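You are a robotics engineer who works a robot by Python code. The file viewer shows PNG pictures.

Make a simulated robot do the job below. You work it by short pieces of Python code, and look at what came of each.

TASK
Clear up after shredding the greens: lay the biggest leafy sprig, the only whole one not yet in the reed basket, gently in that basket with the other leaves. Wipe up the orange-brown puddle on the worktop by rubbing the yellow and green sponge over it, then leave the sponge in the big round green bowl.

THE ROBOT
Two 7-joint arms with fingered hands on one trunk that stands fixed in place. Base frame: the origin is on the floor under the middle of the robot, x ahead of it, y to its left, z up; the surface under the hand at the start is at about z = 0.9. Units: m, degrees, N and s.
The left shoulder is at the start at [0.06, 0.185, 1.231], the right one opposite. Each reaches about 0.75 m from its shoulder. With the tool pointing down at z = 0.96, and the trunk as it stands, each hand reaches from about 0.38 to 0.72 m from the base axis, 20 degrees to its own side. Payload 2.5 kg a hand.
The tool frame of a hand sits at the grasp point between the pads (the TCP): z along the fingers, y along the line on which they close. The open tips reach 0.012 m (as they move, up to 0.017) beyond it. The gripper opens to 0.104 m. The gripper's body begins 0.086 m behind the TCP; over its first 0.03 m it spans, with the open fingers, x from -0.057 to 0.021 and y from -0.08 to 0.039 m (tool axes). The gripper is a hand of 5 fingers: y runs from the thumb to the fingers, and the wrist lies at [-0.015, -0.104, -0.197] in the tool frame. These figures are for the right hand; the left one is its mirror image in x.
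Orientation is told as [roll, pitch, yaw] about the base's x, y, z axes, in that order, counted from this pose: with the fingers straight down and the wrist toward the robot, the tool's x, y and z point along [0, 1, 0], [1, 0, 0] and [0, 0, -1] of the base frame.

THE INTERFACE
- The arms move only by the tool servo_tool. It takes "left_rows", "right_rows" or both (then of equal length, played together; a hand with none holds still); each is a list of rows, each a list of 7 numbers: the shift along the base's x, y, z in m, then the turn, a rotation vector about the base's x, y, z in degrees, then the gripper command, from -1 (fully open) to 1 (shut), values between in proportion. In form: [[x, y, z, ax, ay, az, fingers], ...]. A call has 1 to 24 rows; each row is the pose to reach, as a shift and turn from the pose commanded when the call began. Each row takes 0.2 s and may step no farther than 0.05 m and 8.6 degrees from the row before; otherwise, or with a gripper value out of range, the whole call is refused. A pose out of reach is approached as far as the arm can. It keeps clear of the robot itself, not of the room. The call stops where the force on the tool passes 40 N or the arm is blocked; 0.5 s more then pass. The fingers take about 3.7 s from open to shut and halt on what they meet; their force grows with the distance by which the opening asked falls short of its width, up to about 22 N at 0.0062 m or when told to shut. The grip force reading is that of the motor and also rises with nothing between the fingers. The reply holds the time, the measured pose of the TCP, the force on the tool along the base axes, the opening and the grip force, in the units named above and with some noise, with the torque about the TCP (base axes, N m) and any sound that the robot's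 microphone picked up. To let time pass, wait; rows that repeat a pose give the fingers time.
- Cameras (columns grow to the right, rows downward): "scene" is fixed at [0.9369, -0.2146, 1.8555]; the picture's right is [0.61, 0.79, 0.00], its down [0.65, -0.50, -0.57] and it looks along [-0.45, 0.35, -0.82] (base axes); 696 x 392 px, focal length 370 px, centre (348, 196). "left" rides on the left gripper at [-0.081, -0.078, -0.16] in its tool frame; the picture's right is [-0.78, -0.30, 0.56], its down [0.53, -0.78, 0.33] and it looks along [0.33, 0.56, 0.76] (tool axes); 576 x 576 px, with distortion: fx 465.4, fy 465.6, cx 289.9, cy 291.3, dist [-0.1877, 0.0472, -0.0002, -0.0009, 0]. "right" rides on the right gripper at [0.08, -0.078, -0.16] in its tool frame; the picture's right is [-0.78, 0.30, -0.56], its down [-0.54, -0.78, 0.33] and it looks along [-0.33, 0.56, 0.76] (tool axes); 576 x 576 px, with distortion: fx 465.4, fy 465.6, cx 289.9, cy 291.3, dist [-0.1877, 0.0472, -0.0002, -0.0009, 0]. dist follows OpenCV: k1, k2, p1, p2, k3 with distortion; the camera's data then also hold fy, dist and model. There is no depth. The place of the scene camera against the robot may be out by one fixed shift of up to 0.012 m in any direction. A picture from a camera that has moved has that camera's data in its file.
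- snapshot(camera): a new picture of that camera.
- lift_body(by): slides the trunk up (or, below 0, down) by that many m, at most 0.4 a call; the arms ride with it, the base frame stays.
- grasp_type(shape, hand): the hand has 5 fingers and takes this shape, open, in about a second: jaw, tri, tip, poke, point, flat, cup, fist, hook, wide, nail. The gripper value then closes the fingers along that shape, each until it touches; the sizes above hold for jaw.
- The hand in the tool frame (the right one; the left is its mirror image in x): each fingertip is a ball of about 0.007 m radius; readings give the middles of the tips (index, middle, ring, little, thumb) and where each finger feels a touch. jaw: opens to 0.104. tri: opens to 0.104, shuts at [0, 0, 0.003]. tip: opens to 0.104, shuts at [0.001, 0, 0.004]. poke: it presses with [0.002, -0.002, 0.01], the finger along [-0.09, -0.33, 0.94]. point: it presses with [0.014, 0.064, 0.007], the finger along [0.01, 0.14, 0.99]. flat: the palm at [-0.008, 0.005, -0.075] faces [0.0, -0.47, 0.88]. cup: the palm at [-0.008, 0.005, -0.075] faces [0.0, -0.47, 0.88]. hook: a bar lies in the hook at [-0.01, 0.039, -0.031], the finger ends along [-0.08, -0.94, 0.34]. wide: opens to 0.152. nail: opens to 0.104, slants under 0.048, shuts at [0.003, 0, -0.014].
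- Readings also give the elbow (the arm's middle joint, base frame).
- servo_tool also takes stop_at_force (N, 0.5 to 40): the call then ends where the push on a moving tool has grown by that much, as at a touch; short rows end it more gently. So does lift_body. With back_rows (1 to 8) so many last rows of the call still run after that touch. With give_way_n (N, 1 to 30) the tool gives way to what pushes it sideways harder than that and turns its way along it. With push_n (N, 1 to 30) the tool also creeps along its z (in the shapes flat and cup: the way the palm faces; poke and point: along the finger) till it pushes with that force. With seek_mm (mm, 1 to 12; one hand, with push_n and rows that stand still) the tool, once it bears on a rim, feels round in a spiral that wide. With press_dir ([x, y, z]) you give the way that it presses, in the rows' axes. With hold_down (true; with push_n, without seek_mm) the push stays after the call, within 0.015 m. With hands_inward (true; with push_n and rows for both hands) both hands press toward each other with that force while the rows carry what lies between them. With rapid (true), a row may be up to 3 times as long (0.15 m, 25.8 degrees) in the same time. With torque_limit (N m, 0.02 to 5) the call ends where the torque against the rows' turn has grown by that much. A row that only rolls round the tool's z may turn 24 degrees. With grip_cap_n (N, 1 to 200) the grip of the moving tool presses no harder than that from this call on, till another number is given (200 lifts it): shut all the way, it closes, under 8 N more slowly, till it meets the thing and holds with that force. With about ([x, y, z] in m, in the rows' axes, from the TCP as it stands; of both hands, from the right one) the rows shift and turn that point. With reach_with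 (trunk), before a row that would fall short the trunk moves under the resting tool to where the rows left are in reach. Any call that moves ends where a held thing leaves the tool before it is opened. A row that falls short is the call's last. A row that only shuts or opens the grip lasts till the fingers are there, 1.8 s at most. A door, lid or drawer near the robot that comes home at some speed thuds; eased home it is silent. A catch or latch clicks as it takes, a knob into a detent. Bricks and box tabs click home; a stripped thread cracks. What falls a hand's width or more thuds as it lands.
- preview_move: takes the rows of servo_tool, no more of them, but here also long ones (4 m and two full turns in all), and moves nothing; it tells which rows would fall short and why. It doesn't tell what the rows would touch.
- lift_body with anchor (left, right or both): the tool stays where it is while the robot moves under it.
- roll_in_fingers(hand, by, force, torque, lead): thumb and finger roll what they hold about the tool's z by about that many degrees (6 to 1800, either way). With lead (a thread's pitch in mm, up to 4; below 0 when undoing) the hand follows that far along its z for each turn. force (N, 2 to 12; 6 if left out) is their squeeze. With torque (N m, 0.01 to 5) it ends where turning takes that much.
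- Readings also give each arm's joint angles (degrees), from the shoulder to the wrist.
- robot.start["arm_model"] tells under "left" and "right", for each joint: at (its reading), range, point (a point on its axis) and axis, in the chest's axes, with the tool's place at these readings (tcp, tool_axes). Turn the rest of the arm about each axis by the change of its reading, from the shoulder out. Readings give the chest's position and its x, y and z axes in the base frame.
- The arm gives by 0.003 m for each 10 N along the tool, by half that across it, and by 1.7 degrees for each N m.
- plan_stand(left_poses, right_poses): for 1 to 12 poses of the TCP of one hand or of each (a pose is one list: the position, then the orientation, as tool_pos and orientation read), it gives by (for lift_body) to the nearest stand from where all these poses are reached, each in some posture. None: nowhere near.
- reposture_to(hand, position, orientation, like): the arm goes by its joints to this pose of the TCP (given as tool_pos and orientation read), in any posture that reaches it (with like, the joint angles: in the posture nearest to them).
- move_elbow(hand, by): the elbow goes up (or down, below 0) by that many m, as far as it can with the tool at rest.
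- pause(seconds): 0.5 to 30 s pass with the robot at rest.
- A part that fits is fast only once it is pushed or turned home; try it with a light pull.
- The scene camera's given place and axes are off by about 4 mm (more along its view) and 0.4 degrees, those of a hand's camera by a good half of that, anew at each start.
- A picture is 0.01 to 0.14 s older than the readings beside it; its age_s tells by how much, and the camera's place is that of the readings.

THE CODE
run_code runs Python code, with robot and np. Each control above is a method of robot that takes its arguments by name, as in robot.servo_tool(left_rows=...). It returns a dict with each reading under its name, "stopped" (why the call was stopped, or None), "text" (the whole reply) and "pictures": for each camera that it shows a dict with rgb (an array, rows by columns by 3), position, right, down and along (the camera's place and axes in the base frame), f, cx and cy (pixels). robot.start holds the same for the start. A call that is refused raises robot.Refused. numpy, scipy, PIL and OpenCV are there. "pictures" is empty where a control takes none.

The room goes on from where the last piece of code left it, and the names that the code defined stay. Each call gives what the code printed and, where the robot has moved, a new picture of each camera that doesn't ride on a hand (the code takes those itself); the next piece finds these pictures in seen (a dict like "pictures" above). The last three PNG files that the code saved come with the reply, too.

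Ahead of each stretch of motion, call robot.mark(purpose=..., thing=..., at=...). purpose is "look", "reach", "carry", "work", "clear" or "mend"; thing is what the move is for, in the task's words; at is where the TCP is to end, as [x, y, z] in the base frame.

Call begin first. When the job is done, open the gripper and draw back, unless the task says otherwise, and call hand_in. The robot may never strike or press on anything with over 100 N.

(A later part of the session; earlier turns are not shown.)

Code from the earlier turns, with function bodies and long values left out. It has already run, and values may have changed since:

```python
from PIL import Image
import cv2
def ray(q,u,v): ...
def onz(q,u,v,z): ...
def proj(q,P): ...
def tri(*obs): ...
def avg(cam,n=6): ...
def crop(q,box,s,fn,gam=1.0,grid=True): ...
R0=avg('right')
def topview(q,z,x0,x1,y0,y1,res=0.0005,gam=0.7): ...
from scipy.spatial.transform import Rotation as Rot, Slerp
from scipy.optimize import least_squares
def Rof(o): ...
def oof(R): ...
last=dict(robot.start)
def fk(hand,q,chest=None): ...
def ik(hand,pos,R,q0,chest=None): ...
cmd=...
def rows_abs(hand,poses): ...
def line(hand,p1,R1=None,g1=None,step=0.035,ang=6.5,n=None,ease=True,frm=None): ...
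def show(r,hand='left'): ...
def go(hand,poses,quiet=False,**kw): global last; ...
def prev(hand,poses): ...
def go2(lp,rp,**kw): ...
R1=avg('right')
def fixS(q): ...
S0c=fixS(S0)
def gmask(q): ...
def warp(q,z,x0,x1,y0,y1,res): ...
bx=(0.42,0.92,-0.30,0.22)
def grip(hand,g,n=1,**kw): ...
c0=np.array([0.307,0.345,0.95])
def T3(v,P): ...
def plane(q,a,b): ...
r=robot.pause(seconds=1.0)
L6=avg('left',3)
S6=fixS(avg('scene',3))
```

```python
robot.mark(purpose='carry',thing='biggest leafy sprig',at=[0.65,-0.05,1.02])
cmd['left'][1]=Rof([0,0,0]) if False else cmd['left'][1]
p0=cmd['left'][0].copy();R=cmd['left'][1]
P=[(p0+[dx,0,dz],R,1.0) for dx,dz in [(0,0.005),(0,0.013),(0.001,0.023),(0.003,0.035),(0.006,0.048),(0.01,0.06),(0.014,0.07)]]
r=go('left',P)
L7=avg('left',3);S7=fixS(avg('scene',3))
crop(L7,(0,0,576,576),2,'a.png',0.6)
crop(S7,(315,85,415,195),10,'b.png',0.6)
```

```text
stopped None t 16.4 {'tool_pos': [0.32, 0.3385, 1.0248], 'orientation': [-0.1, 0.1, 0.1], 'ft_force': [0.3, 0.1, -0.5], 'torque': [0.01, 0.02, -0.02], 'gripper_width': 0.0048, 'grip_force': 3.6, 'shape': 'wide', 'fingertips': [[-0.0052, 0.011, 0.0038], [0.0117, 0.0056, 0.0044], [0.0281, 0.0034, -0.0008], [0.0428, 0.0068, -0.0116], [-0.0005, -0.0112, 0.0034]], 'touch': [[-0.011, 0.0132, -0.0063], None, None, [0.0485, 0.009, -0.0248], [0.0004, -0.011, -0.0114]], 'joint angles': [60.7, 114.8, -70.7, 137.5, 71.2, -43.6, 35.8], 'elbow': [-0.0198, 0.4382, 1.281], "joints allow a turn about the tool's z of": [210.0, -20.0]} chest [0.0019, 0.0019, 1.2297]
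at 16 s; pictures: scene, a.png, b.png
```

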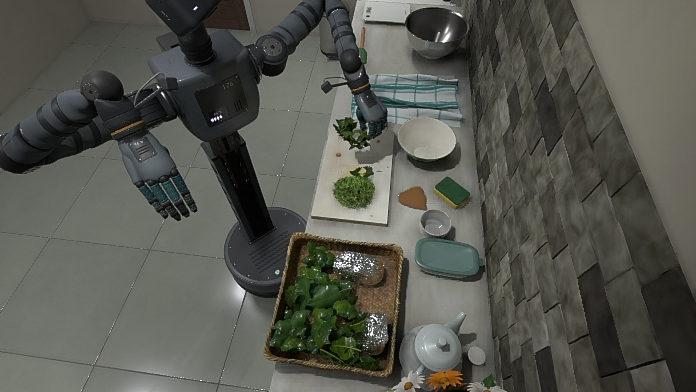

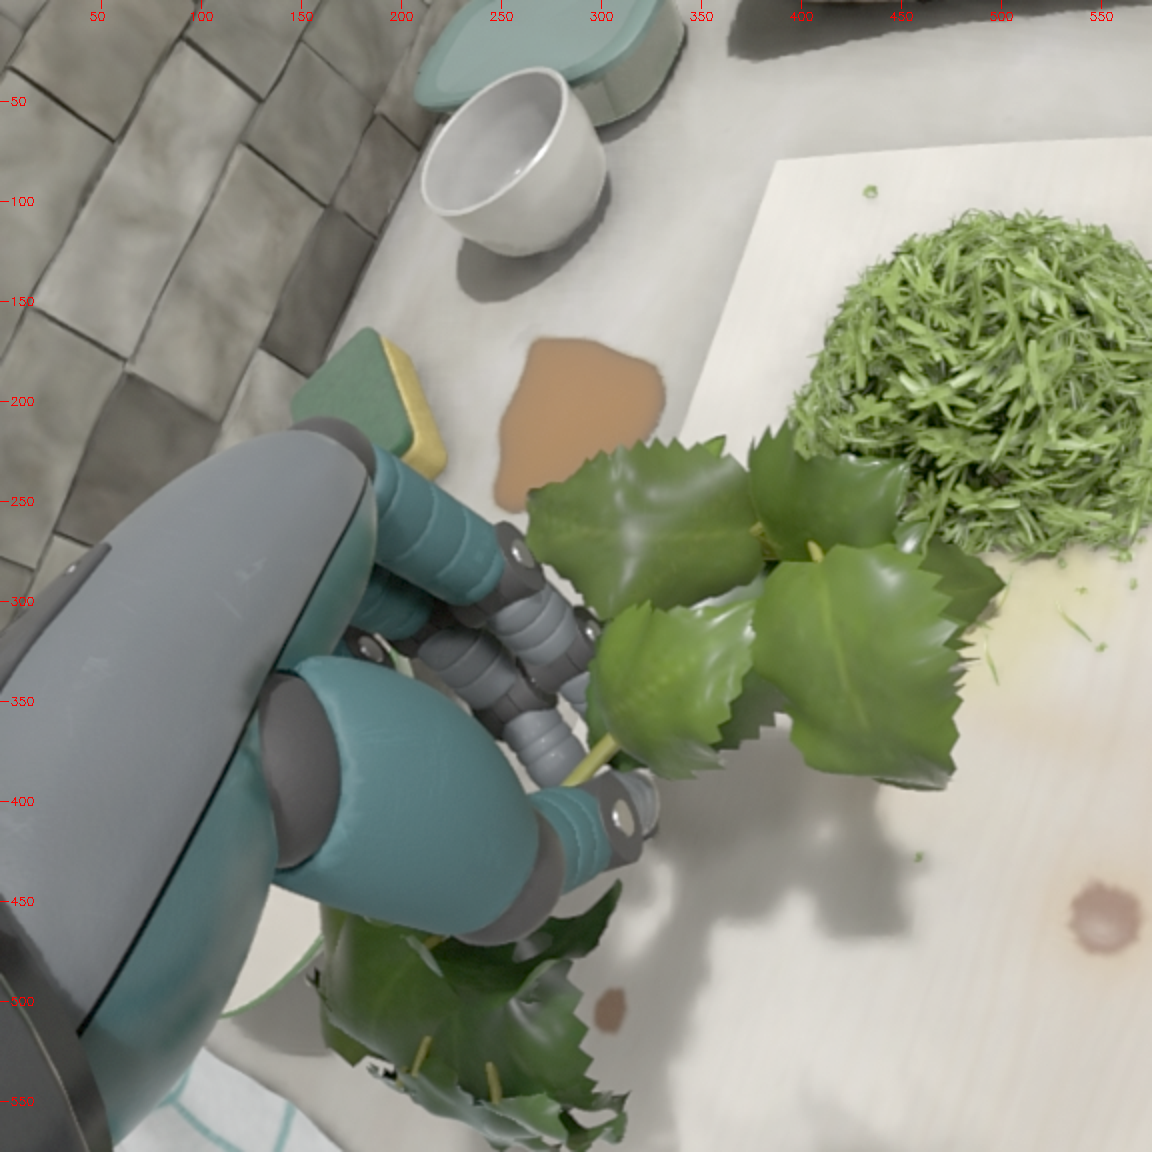

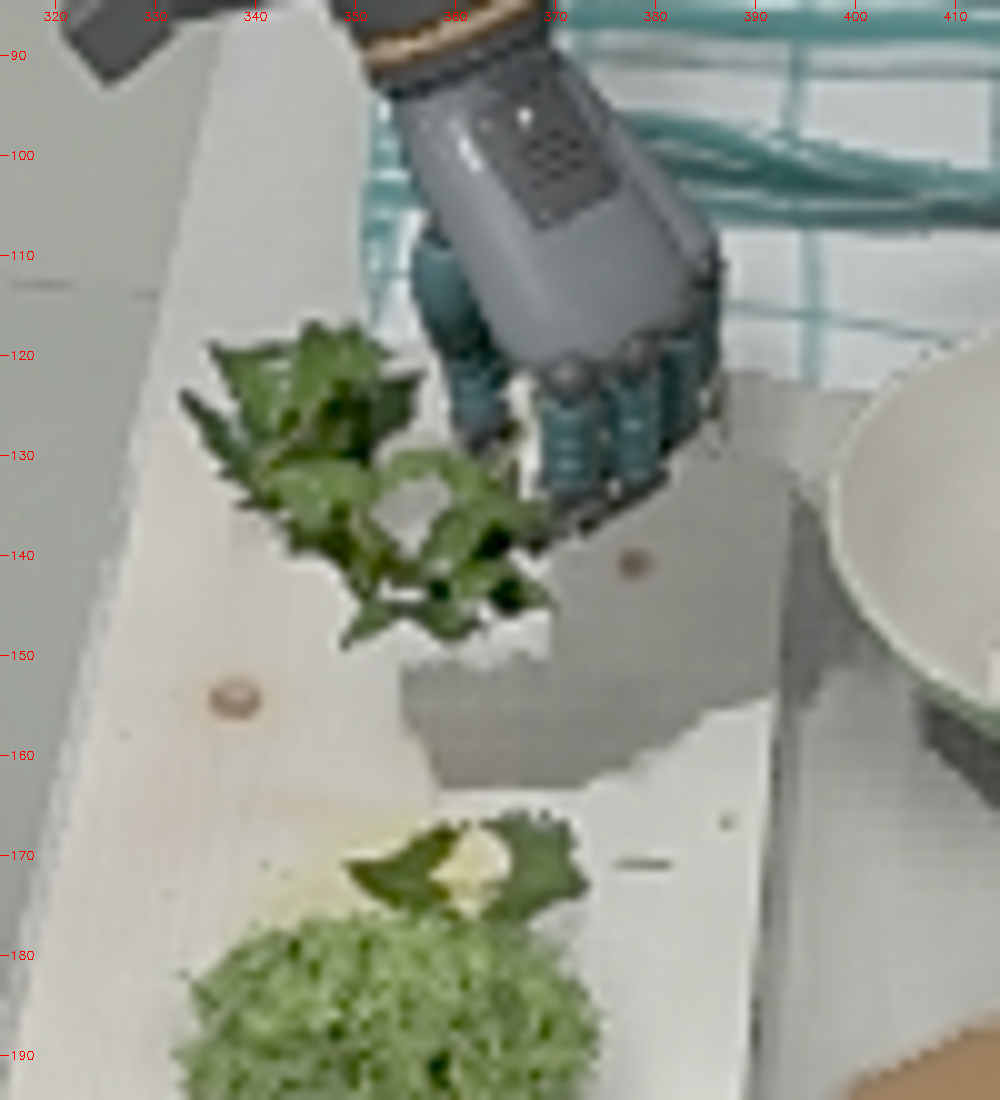

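```python
from scipy.ndimage import uniform_filter,gaussian_filter,median_filter
res=0.002; zs=np.arange(0.895,1.015,0.003)
def feats(a):
    a=a+8; l=np.log(a)
    return np.stack([l[...,1]*0.6,(l[...,1]-l[...,0])*2.5,(l[...,1]-l[...,2])*1.5],-1)
cost=[]
base=[feats(warp(q,0.955,*bx,res)) for q in (S0c,R0,R1)]
Xg,Yg=np.meshgrid(np.arange(bx[1],bx[0],-res),np.arange(bx[3],bx[2],-res),indexing='ij')
msk=(abs(Xg-0.58)<0.04)&(abs(Yg+0.05)<0.05)
mu=[b[msk].mean(0) for b in base]; sd=[b[msk].std(0) for b in base]
hm=np.zeros((576,576),np.uint8); cv2.fillPoly(hm,[np.array([[287,262],[305,238],[340,225],[420,200],[576,300],[576,576],[200,576],[300,400],[390,325],[345,315],[315,300]])],1)
R0m=dict(R0);R0m['rgb']=np.repeat(((1-hm)*255)[...,None],3,2).astype(np.uint8)
R1m=dict(R1);R1m['rgb']=R0m['rgb']
for z in zs:
    F=[(feats(warp(q,z,*bx,res))-m)/s*sd[0] for q,m,s in zip((S0c,R0,R1),mu,sd)]
    V=[np.ones(Xg.shape),warp(R0m,z,*bx,res)[...,0]/255,warp(R1m,z,*bx,res)[...,0]/255]
    c=0;w=1e-3
    for i,j in((0,1),(0,2),(1,2)):
        c=c+np.minimum(np.abs(F[i]-F[j]).sum(-1),1.2)*V[i]*V[j]; w=w+V[i]*V[j]
    cost.append(gaussian_filter((c+1.2e-3)/w,3.5))
H=median_filter(zs[np.argmin(cost,0)],5)
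col=cv2.applyColorMap(((H-0.895)/0.12*255).astype(np.uint8),cv2.COLORMAP_JET)[...,::-1]
col=cv2.resize(col,None,fx=4,fy=4,interpolation=cv2.INTER_NEAREST)
tv=topview(S0c,0.955,*bx,0.0005,0.6)
o=(0.4*col[:tv.shape[0],:tv.shape[1]]+0.6*tv[:col.shape[0],:col.shape[1]]).astype(np.uint8).copy()
for i in range(10,H.shape[0],10):
    for j in range(10,H.shape[1],10):
        u=(Xg[i,j]+Yg[i,j])/2**.5;v=(Yg[i,j]-Xg[i,j])/2**.5
        if .3<u<.59 and -.66<v<-.34: cv2.putText(o,'%d'%round((H[i,j]-0.9)*1000),(j*4-10,i*4+4),0,.42,(255,255,255),1)
Image.fromarray(o).save('a.png')
f7={'Cpet':((0.2998,0.2744,0.9773),(408,274)),'Cnear':((0.2631,0.2916,0.9519),(474,394)),'stemC':((0.3135,0.3281,0.9589),(308,371)),'CtipR':((0.295,0.256,0.9588),(465,263)),'Bsmall':((0.294,0.3474,0.9558),(309,440)),'Bstem2':((0.2765,0.3907,0.9695),(248,551)),'Bstem2t':((0.283,0.3859,0.9711),(245,532)),'Bstem1t':((0.2961,0.3958,0.9698),(213,519)),'Bstem1':((0.2925,0.4051,0.9698),(207,537)),'Cfar':((0.3546,0.3035,0.9743),(264,246))}
def T6(v,P): return Rot.from_rotvec(v[3:]).apply(np.array(P)-c0)+c0+v[:3]
s=least_squares(lambda v:np.concatenate([proj(L7,T6(v,f[0]))-f[1] for f in f7.values()]+[3*(proj(S7,T6(v,f7['CtipR'][0]))-(348.5,149))]),np.array([0,0,0.07,0,0,0.]),loss='soft_l1')
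v7=s.x;print(v7[:3]+c0,np.degrees(v7[3:]),s.fun.round(1))
```

```text
[0.3081774  0.34701975 1.01980179] [ 0.07017294 -8.1222063  18.57726687] [  1.1   2.   -5.1  -1.   -1.   -0.5  -0.3  -4.4   0.8   0.2   1.    0.3
  -0.5  -1.1   0.2  -0.7  -2.3   2.2   1.6   7.2  -6.8 -14.7]
at 16 s; pictures: a.png
```

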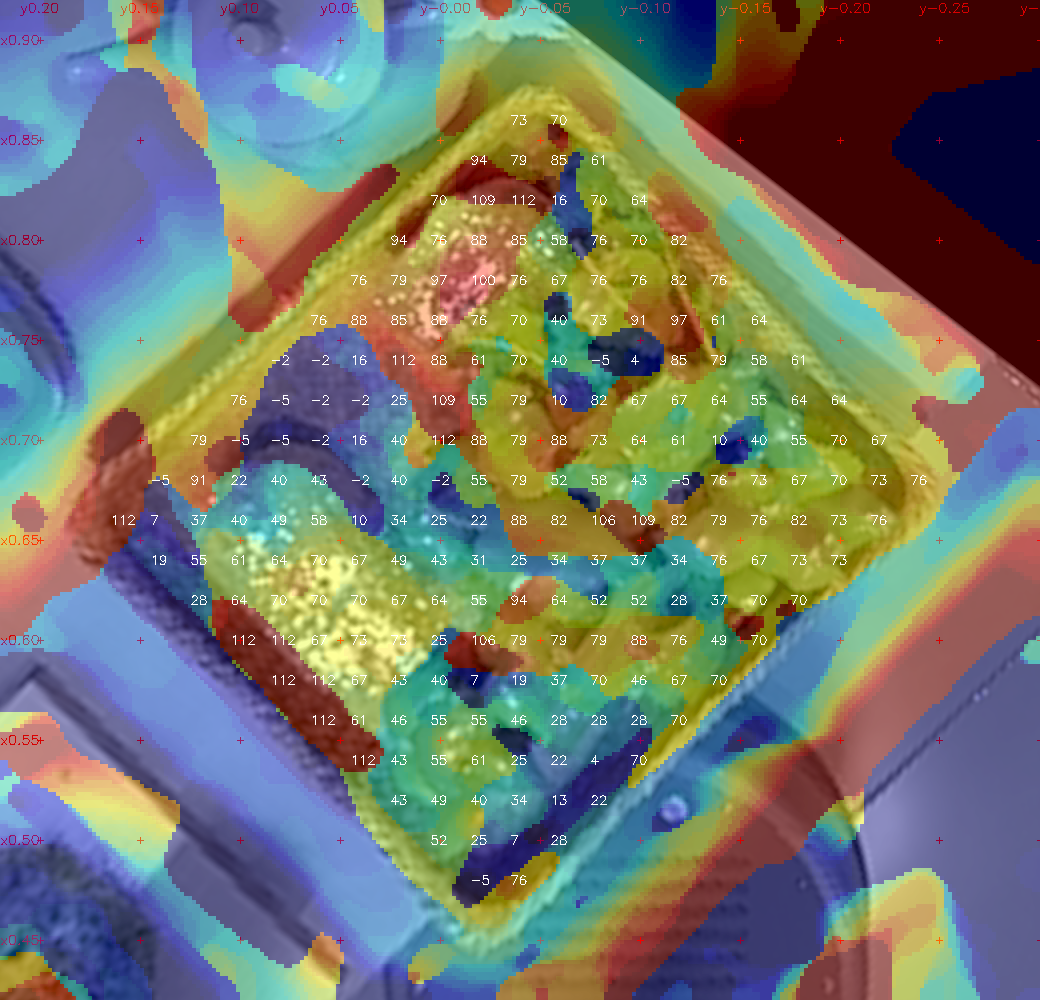

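```python
from scipy.interpolate import CubicSpline
def curve(hand,wps,R1=None,g1=None,n=20,frm=None,rs=(0,1)):
    p0,R0_,g0=frm or cmd[hand]
    R1=R0_ if R1 is None else R1; g1=g0 if g1 is None else g1
    W=np.array([p0]+list(wps),float); t=np.r_[0,np.cumsum(np.linalg.norm(np.diff(W,axis=0),axis=1))]; t/=t[-1]
    from scipy.interpolate import PchipInterpolator
    cs=PchipInterpolator(t,W); rv=Rot.from_matrix(R1@R0_.T).as_rotvec(); out=[]
    for i in range(1,n+1):
        s=i/n; s=0.35*s+0.65*(3*s*s-2*s**3); a=np.clip((s-rs[0])/(rs[1]-rs[0]),0,1)
        out.append((cs(s),Rot.from_rotvec(rv*a).as_matrix()@R0_,g0+(g1-g0)*s))
    return out
Rp=Rof([-12,-13,-12])
P=curve('left',[[0.37,0.29,1.075],[0.52,0.13,1.095],[0.678,-0.028,1.075]],Rp,n=18)
print(prev('left',P+[([0.678,-0.028,0.98],Rp,1)]))
q=np.array(last['left_joint angles'])
for p,R,g in P+[([0.678,-0.028,0.98],Rp,1)]:
    q,e=ik('left',np.array(p),R,q); print(np.round(p,3),q.round(),round(e,2),fk('left',q)[2][[3,5]].round(3).tolist())
```

```text
every row is in reach
left fingertips at the last pose, as now bent (base frame): [[0.688, -0.037, 0.979], [0.687, -0.02, 0.974], [0.688, -0.002, 0.974], [0.694, 0.013, 0.984], [0.667, -0.027, 0.974]]
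[0.327 0.332 1.035] [ 61. 112. -68. 137.  73. -47.  36.] 0.0 [[-0.012, 0.441, 1.278], [0.222, 0.349, 1.232]]
[0.338 0.321 1.049] [ 62. 109. -64. 136.  75. -51.  37.] 0.0 [[-0.0, 0.445, 1.272], [0.231, 0.341, 1.244]]
[0.352 0.308 1.064] [ 64. 105. -60. 135.  76. -56.  38.] 0.0 [[0.018, 0.45, 1.262], [0.244, 0.33, 1.258]]
[0.369 0.291 1.075] [ 65.  98. -57. 134.  76. -61.  41.] 0.0 [[0.044, 0.454, 1.25], [0.259, 0.317, 1.268]]
[0.39 0.27 1.08] [ 66.  91. -56. 132.  73. -66.  44.] 0.0 [[0.077, 0.455, 1.235], [0.277, 0.3, 1.271]]
[0.412 0.246 1.085] [ 68.  82. -55. 129.  70. -70.  47.] 0.0 [[0.114, 0.449, 1.221], [0.298, 0.281, 1.274]]
[0.438 0.218 1.089] [ 70.  73. -56. 126.  67. -73.  49.] 0.0 [[0.152, 0.438, 1.208], [0.321, 0.258, 1.276]]
[0.464 0.189 1.092] [ 72.  64. -58. 121.  63. -75.  50.] 0.0 [[0.188, 0.42, 1.2], [0.346, 0.234, 1.277]]
[0.491 0.16  1.094] [ 74.  56. -59. 115.  60. -76.  50.] 0.0 [[0.22, 0.399, 1.194], [0.371, 0.21, 1.276]]
[0.519 0.131 1.095] [ 75.  49. -61. 108.  57. -75.  50.] 0.0 [[0.247, 0.376, 1.19], [0.397, 0.187, 1.274]]
[0.545 0.104 1.094] [ 76.  42. -62. 101.  55. -73.  49.] 0.0 [[0.268, 0.351, 1.188], [0.422, 0.164, 1.271]]
[0.571 0.078 1.093] [ 77.  35. -63.  93.  53. -70.  47.] 0.0 [[0.286, 0.326, 1.187], [0.446, 0.143, 1.267]]
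[0.595 0.053 1.09 ] [ 78.  29. -64.  85.  52. -67.  45.] 0.0 [[0.3, 0.3, 1.187], [0.469, 0.123, 1.261]]
[0.618 0.031 1.087] [ 79.  23. -65.  76.  52. -63.  42.] 0.0 [[0.311, 0.274, 1.188], [0.49, 0.105, 1.256]]
[0.638 0.011 1.084] [ 79.  18. -65.  67.  52. -59.  39.] 0.0 [[0.319, 0.249, 1.19], [0.509, 0.089, 1.25]]
[ 0.655 -0.005  1.08 ] [ 80.  12. -65.  58.  53. -56.  35.] 0.0 [[0.325, 0.224, 1.193], [0.526, 0.075, 1.245]]
[ 0.668 -0.019  1.077] [ 81.   7. -65.  49.  54. -52.  31.] 0.0 [[0.328, 0.201, 1.197], [0.539, 0.064, 1.24]]
[ 0.678 -0.028  1.075] [ 82.   3. -64.  41.  56. -49.  28.] 0.0 [[0.328, 0.182, 1.201], [0.548, 0.056, 1.236]]
[ 0.678 -0.028  0.98 ] [ 73.   1. -66.  35.  54. -38.  25.] 0.0 [[0.32, 0.171, 1.158], [0.548, 0.056, 1.141]]
at 16 s; pictures: scene
```

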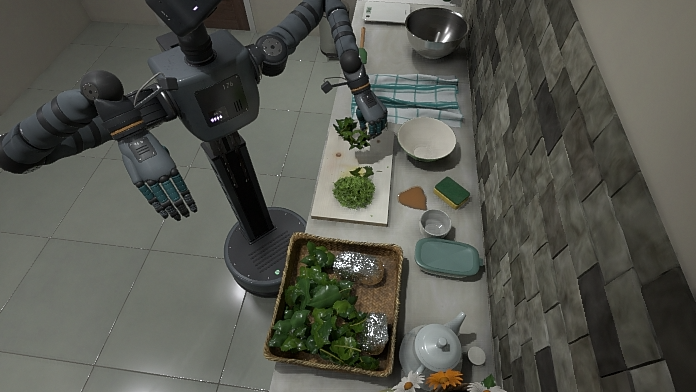

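```python
robot.mark(purpose='carry',thing='biggest leafy sprig',at=[0.678,-0.028,1.0])
P=curve('left',[[0.37,0.29,1.075],[0.52,0.13,1.09],[0.678,-0.028,1.06]],Rp,n=20)
r=go('left',P)
L8=avg('left',3);S8=fixS(avg('scene',3));R8=avg('right',3)
crop(L8,(0,0,576,576),2,'a.png',0.6)
crop(S8,(255,200,425,385),7,'b.png',0.6)
crop(R8,(0,0,280,280),4,'c.png',0.6)
```

```text
stopped None t 21.6 {'tool_pos': [0.6788, -0.0287, 1.0597], 'orientation': [-11.9, -12.9, -11.8], 'ft_force': [-0.6, -1.0, -0.2], 'torque': [0.03, 0.02, 0.0], 'gripper_width': 0.0046, 'grip_force': 3.3, 'shape': 'wide', 'fingertips': [[-0.0064, 0.0104, 0.0047], [0.0103, 0.0043, 0.0028], [0.0282, 0.0025, -0.0002], [0.0422, 0.0058, -0.0129], [0.0001, -0.0126, 0.0028]], 'touch': [[-0.0108, 0.0141, -0.0076], None, None, [0.0477, 0.0086, -0.0263], [0.0022, -0.0119, -0.0107]], 'joint angles': [79.0, 4.6, -62.3, 45.1, 51.5, -50.1, 29.4], 'elbow': [0.3238, 0.1895, 1.1843], "joints allow a turn about the tool's z of": [20.0, -40.0]} chest [0.0056, -0.0008, 1.2284]
at 22 s; pictures: scene, a.png, b.png, c.png
```

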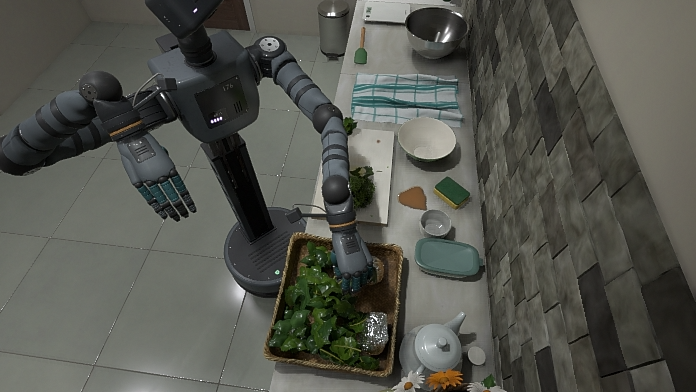

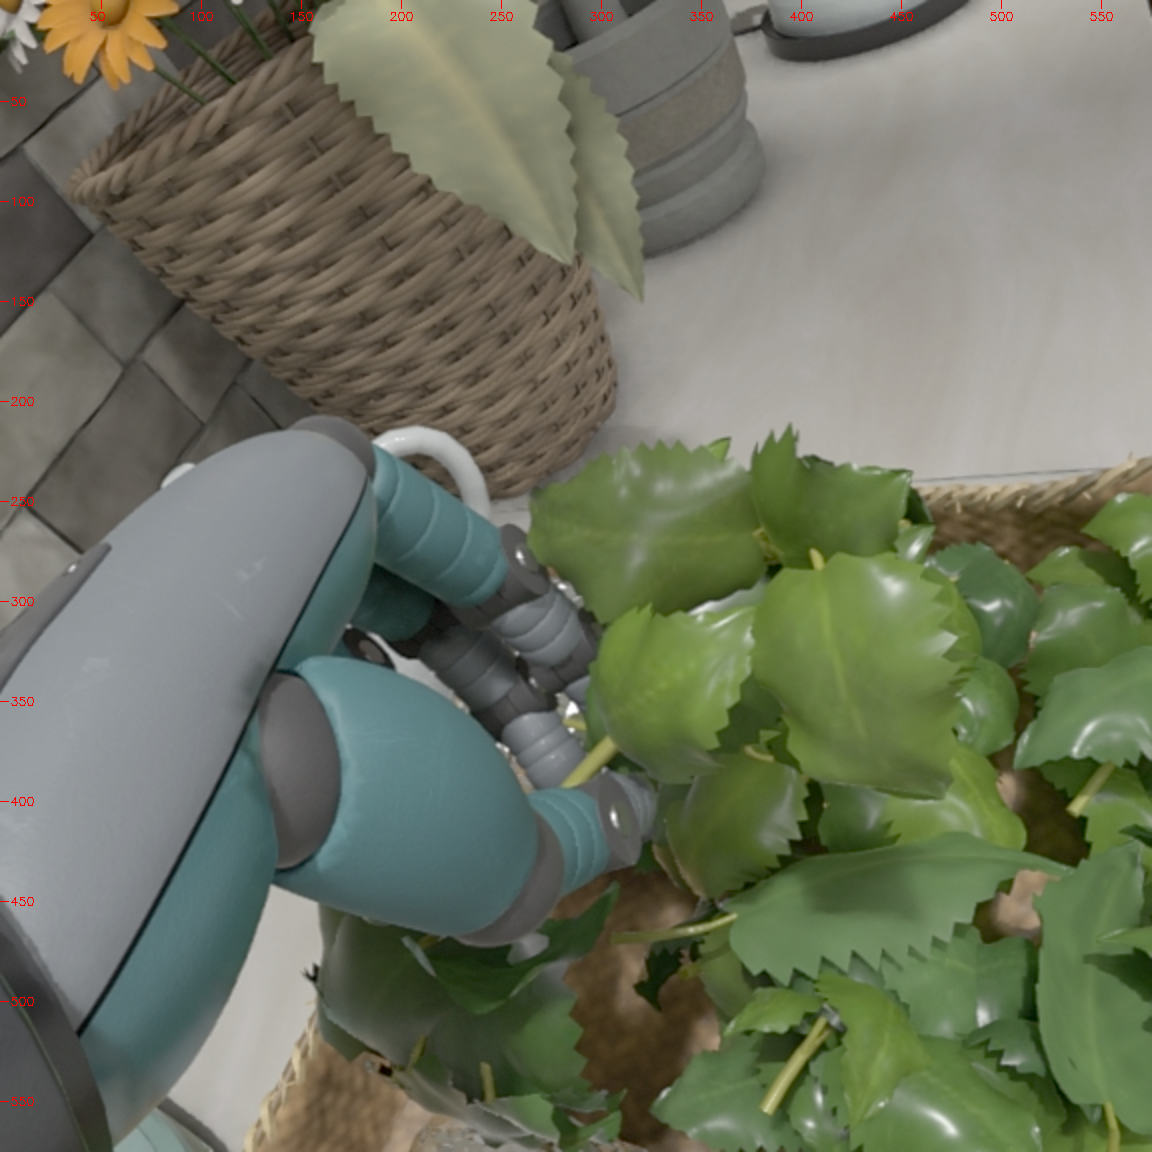

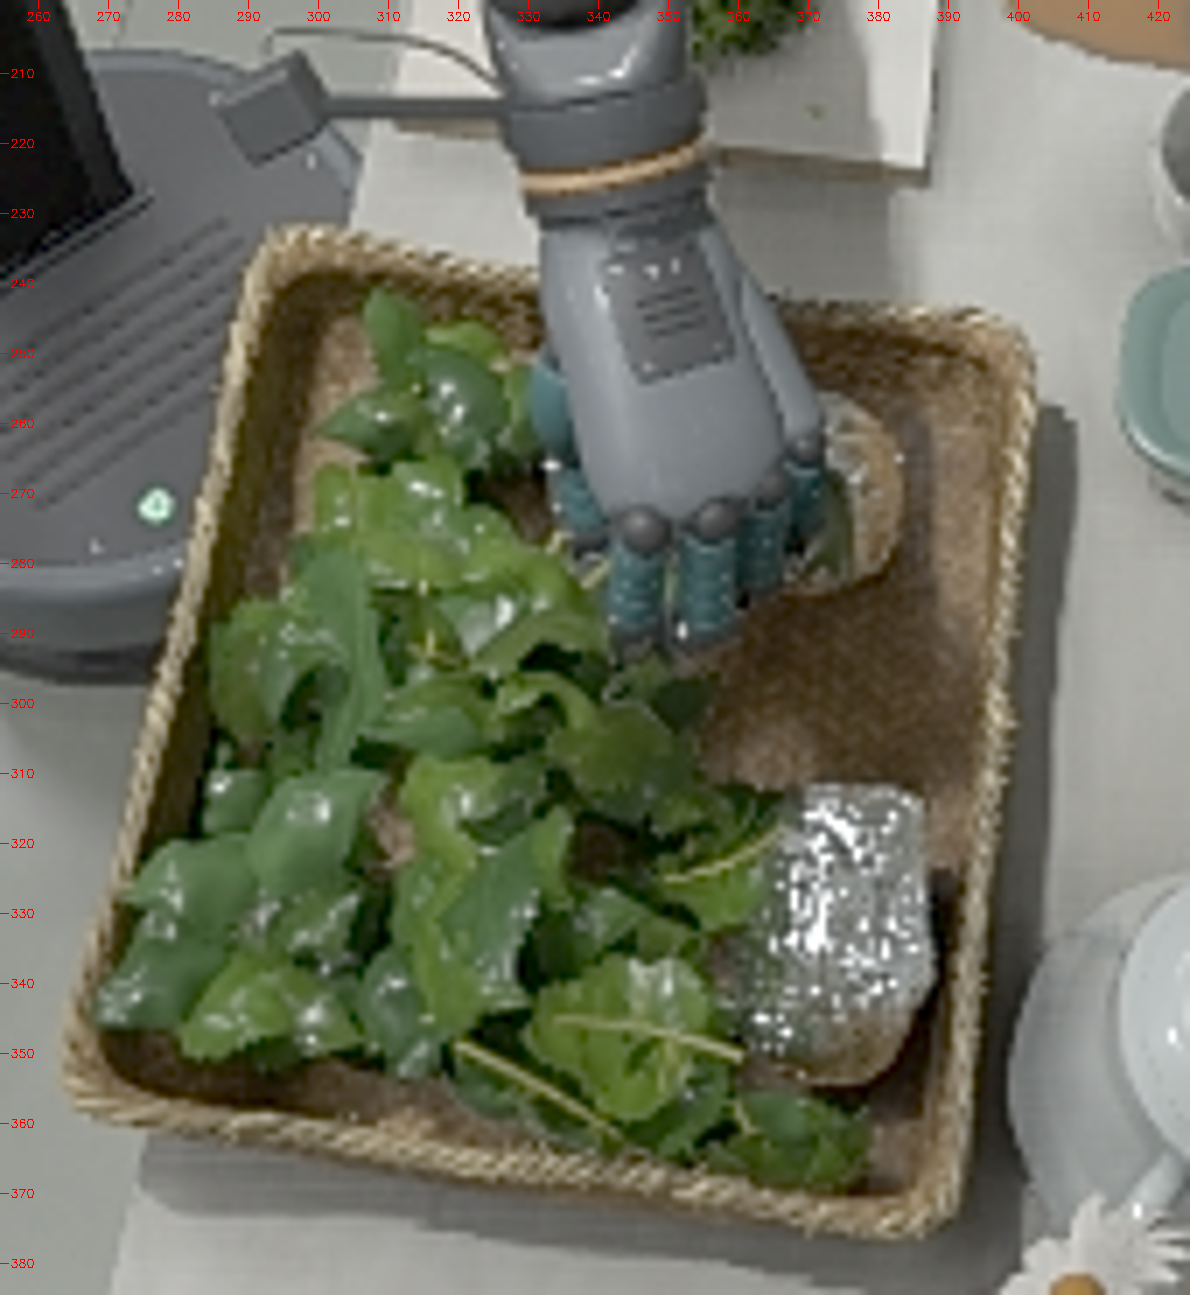

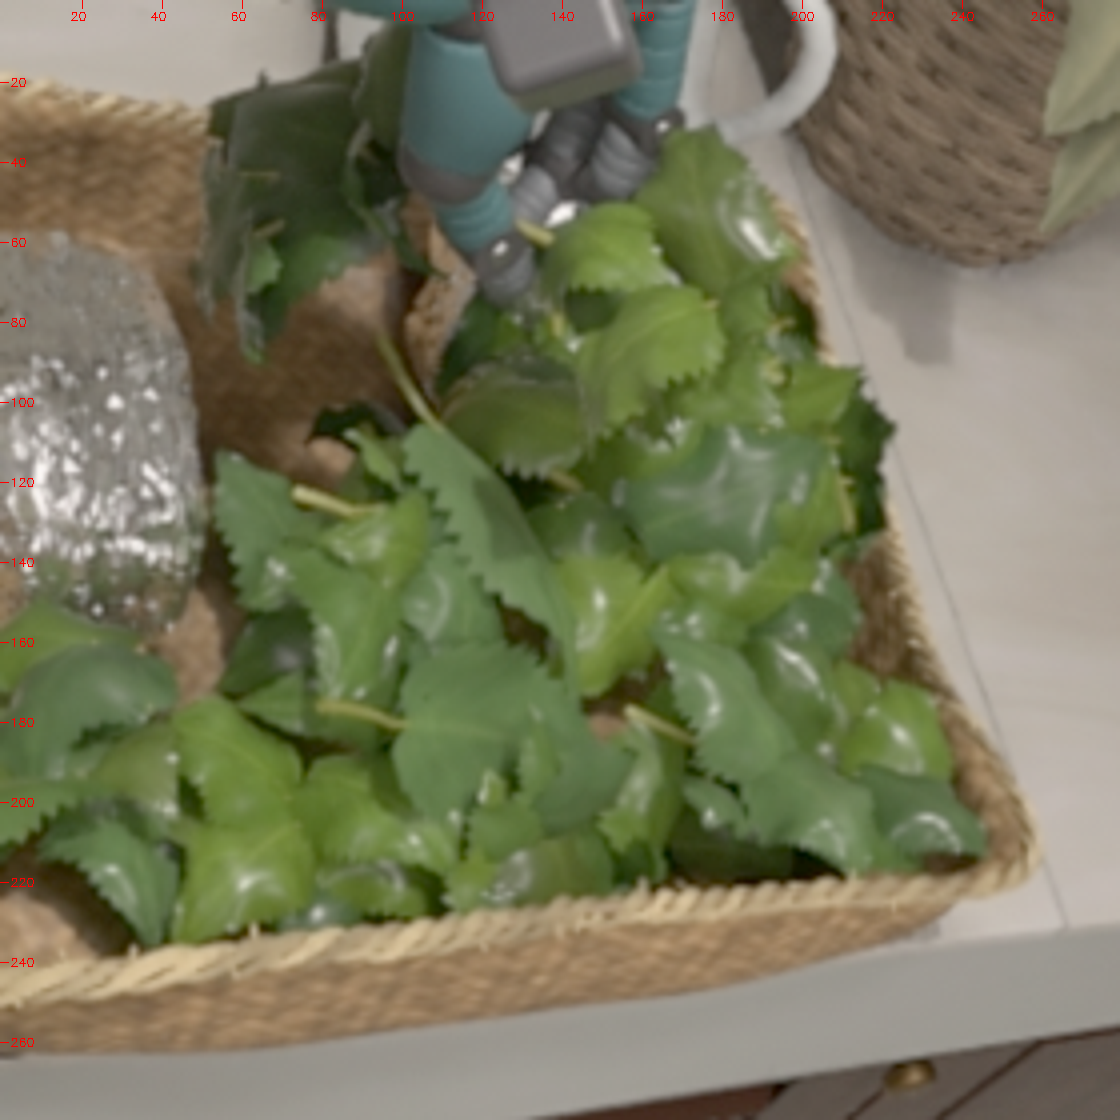

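```python
print('petiole end',tri((L8,306,469),(R8,94.5,83)),'leaf base',tri((L8,367,459),(R8,108.5,105.5)),'leaf tip',tri((L8,535,435),(R8,143.5,172)))
P=line('left',[0.688,-0.022,1.015],n=9,ease=False)
print(prev('left',P+[([0.688,-0.022,0.985],Rp,1)]))
r=go('left',P,stop_at_force=1.5)
L9=avg('left',3);S9=fixS(avg('scene',3));R9=avg('right',3)
crop(L9,(0,0,576,576),2,'a.png',0.6)
crop(S9,(255,200,425,385),7,'b.png',0.6)
crop(R9,(0,0,280,280),4,'c.png',0.6)
```

```text
petiole end (array([0.6795, 0.0029, 0.9907]), [0.0018, 0.0018]) leaf base (array([ 0.6658, -0.0267,  0.9883]), [0.0011, 0.0011]) leaf tip (array([ 0.6306, -0.1026,  0.9701]), [0.0007, 0.0007])
every row is in reach
left fingertips at the last pose, as now bent (base frame): [[0.697, -0.031, 0.984], [0.696, -0.013, 0.98], [0.697, 0.004, 0.979], [0.703, 0.02, 0.99], [0.678, -0.02, 0.979]]
resync; off [-0.0022 -0.0012  0.0064]
stopped stopped in row 9 (left hand): the force on the tool changed by as much as was asked; the commanded pose now lies on the row's line, as far along as the tool got t 24.1 {'tool_pos': [0.6858, -0.0232, 1.0214], 'orientation': [-11.8, -12.9, -11.8], 'ft_force': [-0.3, -0.2, -0.6], 'torque': [-0.02, 0.03, 0.0], 'gripper_width': 0.0037, 'grip_force': 3.4, 'shape': 'wide', 'fingertips': [[-0.0047, 0.0097, 0.0039], [0.0103, 0.0043, 0.0028], [0.0282, 0.0025, -0.0002], [0.0429, 0.0066, -0.0121], [0.0, -0.0096, 0.0034]], 'touch': [[-0.011, 0.0132, -0.0073], None, None, [0.0484, 0.0096, -0.0249], [0.0008, -0.0111, -0.0118]], 'joint angles': [76.1, 2.4, -61.7, 38.4, 51.9, -44.4, 24.9], 'elbow': [0.3228, 0.1809, 1.1733], "joints allow a turn about the tool's z of": [10.0, -30.0]} chest [0.0056, -0.0007, 1.2284]
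at 24 s; pictures: scene, a.png, b.png, c.png
```

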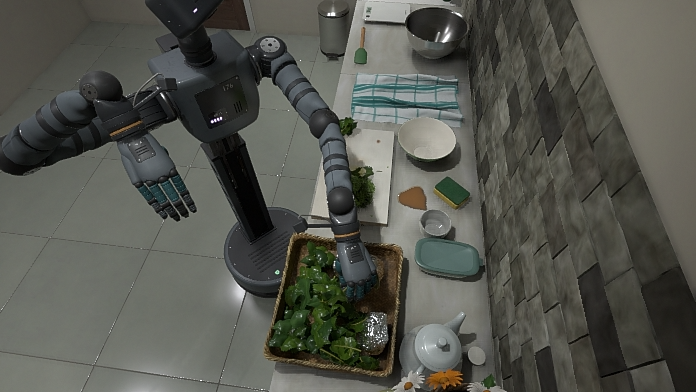

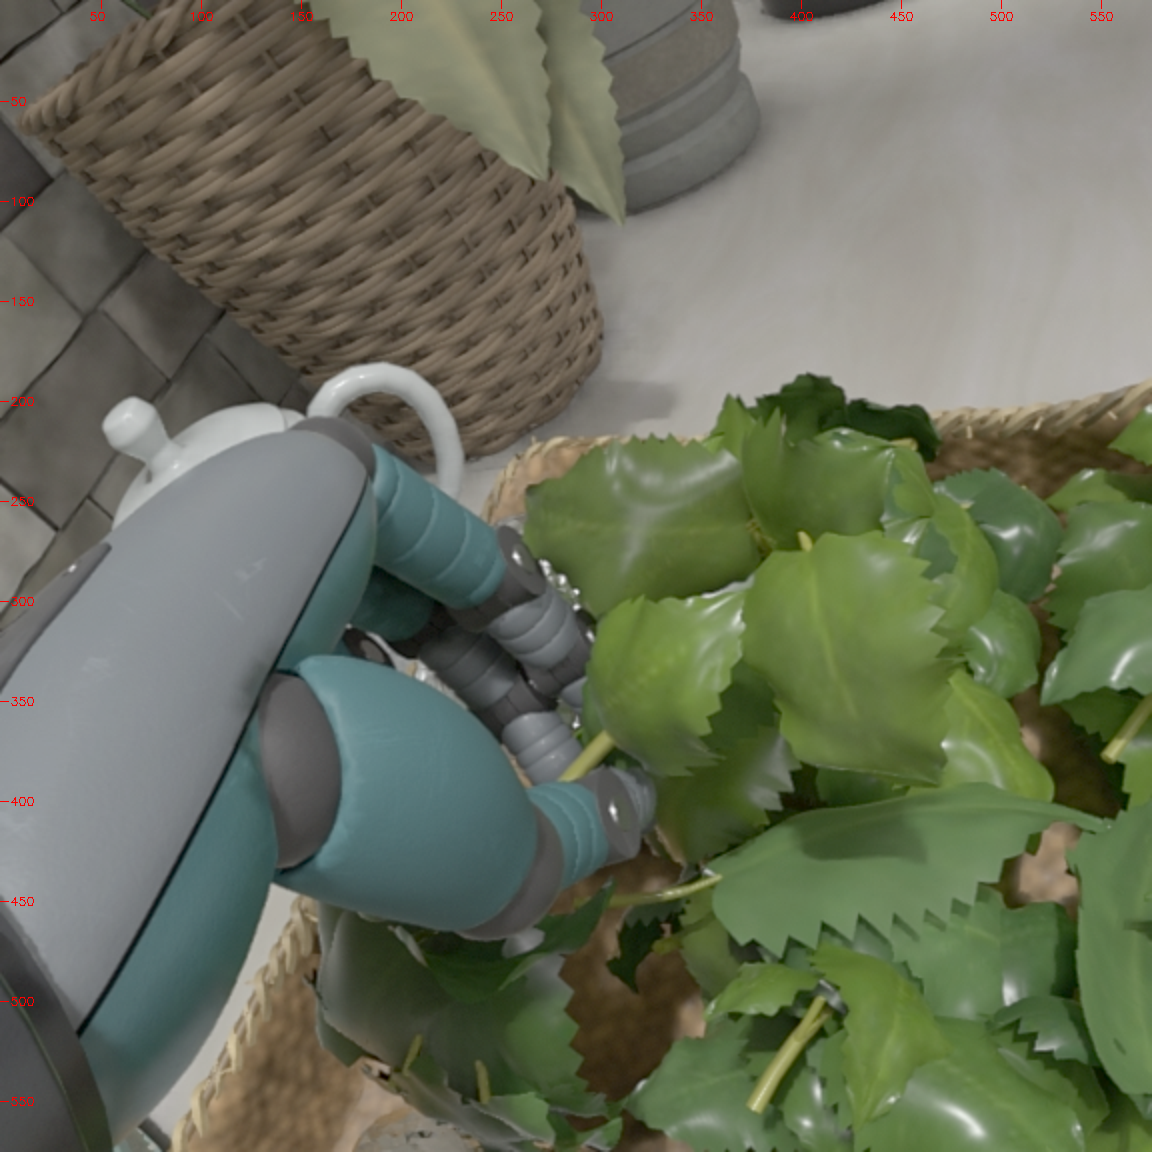

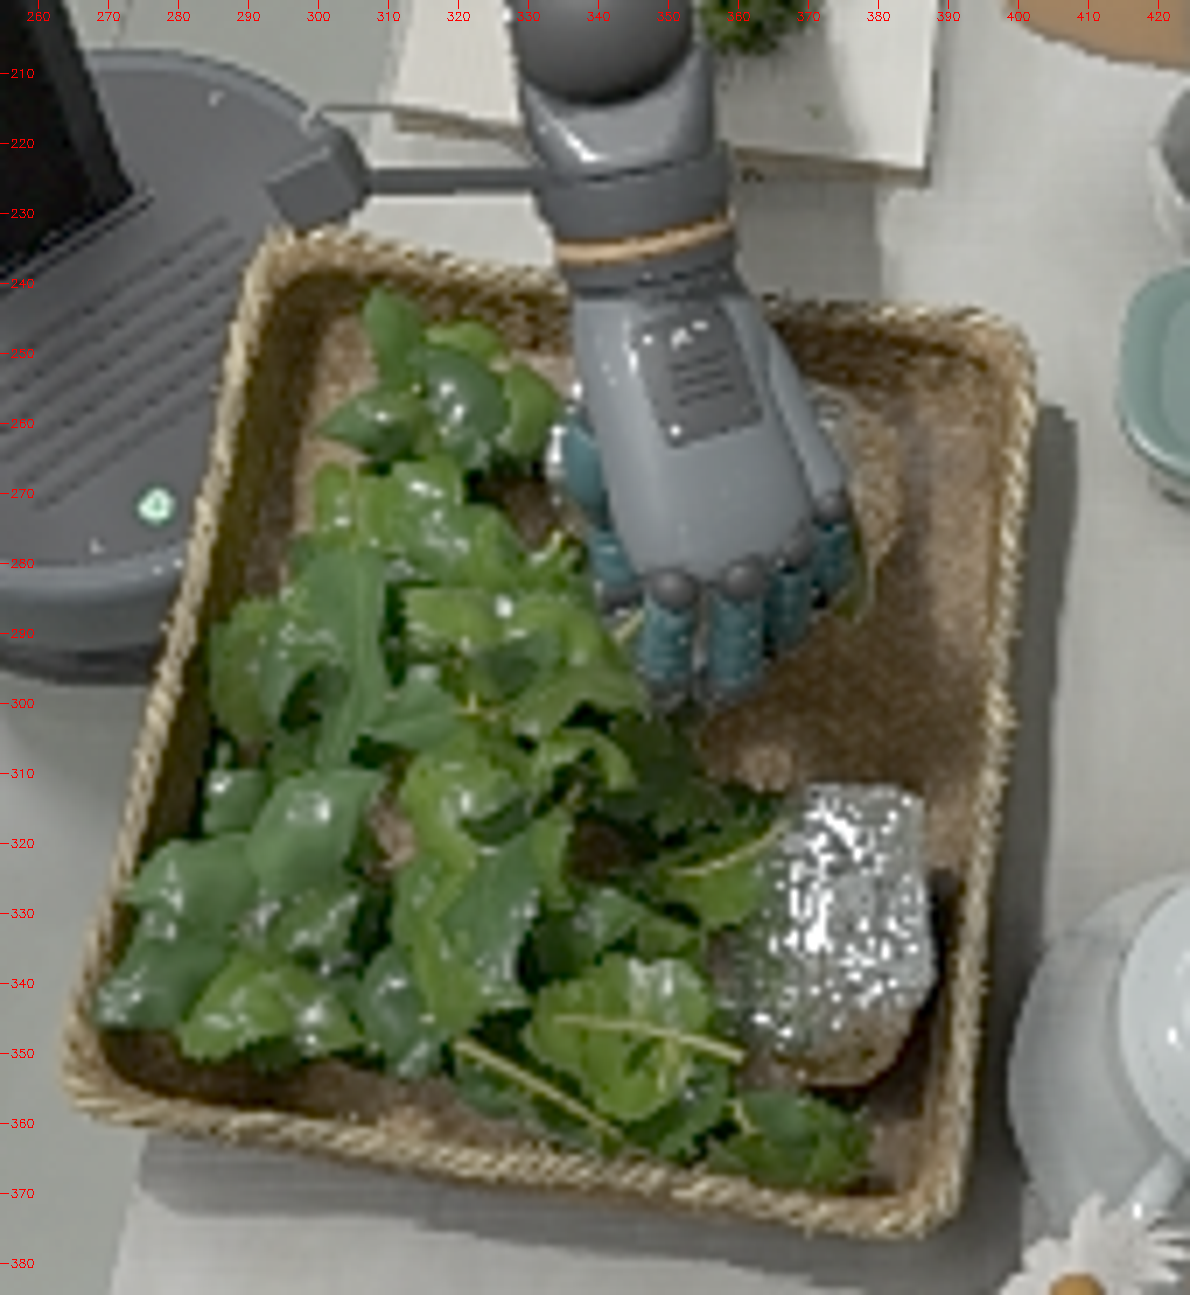

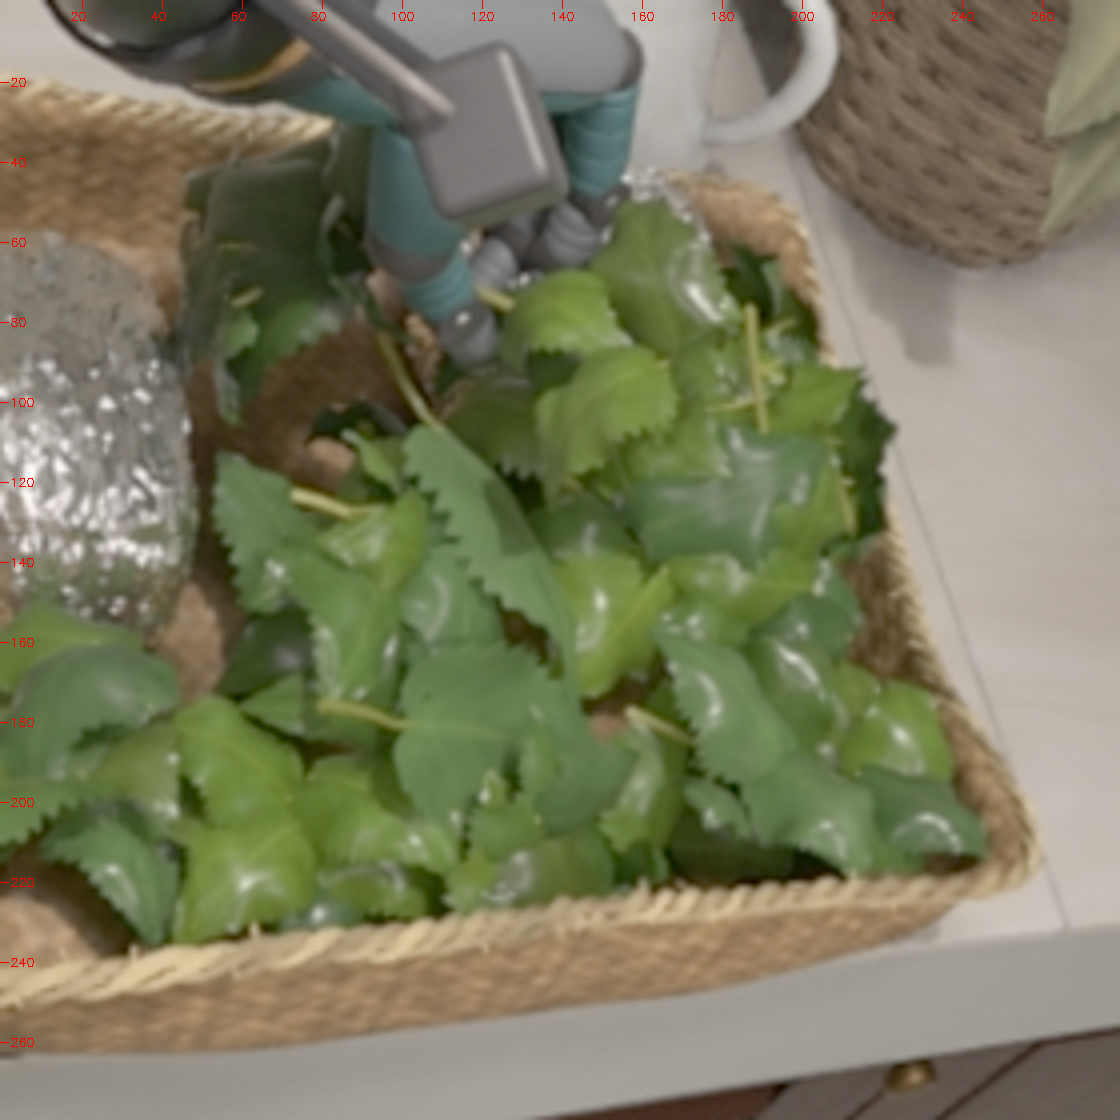

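```python
p0,R0_,_=cmd['left']; piv=np.array([0.69,-0.065,0.985]); ax=np.array([0.99,0.12,0]);ax/=np.linalg.norm(ax)
P=[]
for i in range(1,9):
    Rr=Rot.from_rotvec(ax*np.radians(-15*i/8)).as_matrix()
    P.append((piv+Rr@(p0-piv)+np.array([0.003,0,-0.003])*i/8,Rr@R0_,1.0))
robot.mark(purpose='carry',thing='biggest leafy sprig',at=P[-1][0].round(3).tolist())
print(prev('left',P))
r=go('left',P,stop_at_force=1.8)
L10=avg('left',3);S10=fixS(avg('scene',3));R10=avg('right',3)
crop(L10,(0,0,576,576),2,'a.png',0.6)
crop(S10,(255,200,425,385),7,'b.png',0.6)
crop(R10,(0,0,280,280),4,'c.png',0.6)
```

```text
every row is in reach
left fingertips at the last pose, as now bent (base frame): [[0.698, -0.023, 1.009], [0.696, -0.008, 1.001], [0.698, 0.009, 0.996], [0.704, 0.027, 1.001], [0.68, -0.015, 1.001]]
resync; off [-0.00013857 -0.00623179  0.01091113]
stopped stopped in row 4 (left hand): the force on the tool changed by as much as was asked; the commanded pose now lies on the row's line, as far along as the tool got t 25.3 {'tool_pos': [0.6877, -0.0215, 1.0172], 'orientation': [-15.0, -14.2, -11.3], 'ft_force': [-0.5, 0.1, -0.6], 'torque': [0.01, 0.02, 0.02], 'gripper_width': 0.0031, 'grip_force': 3.6, 'shape': 'wide', 'fingertips': [[-0.0047, 0.0097, 0.0039], [0.0109, 0.0029, 0.0031], [0.0282, 0.0025, -0.0002], [0.0429, 0.0066, -0.0121], [-0.001, -0.01, 0.0027]], 'touch': [[-0.0109, 0.0129, -0.006], None, None, [0.0478, 0.01, -0.0248], [-0.0001, -0.0104, -0.0136]], 'joint angles': [74.1, 4.2, -60.1, 40.1, 53.2, -42.0, 24.2], 'elbow': [0.3253, 0.1847, 1.1643], "joints allow a turn about the tool's z of": [10.0, -40.0]} chest [0.0056, -0.0009, 1.2284]
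at 25 s; pictures: scene, a.png, b.png, c.png
```

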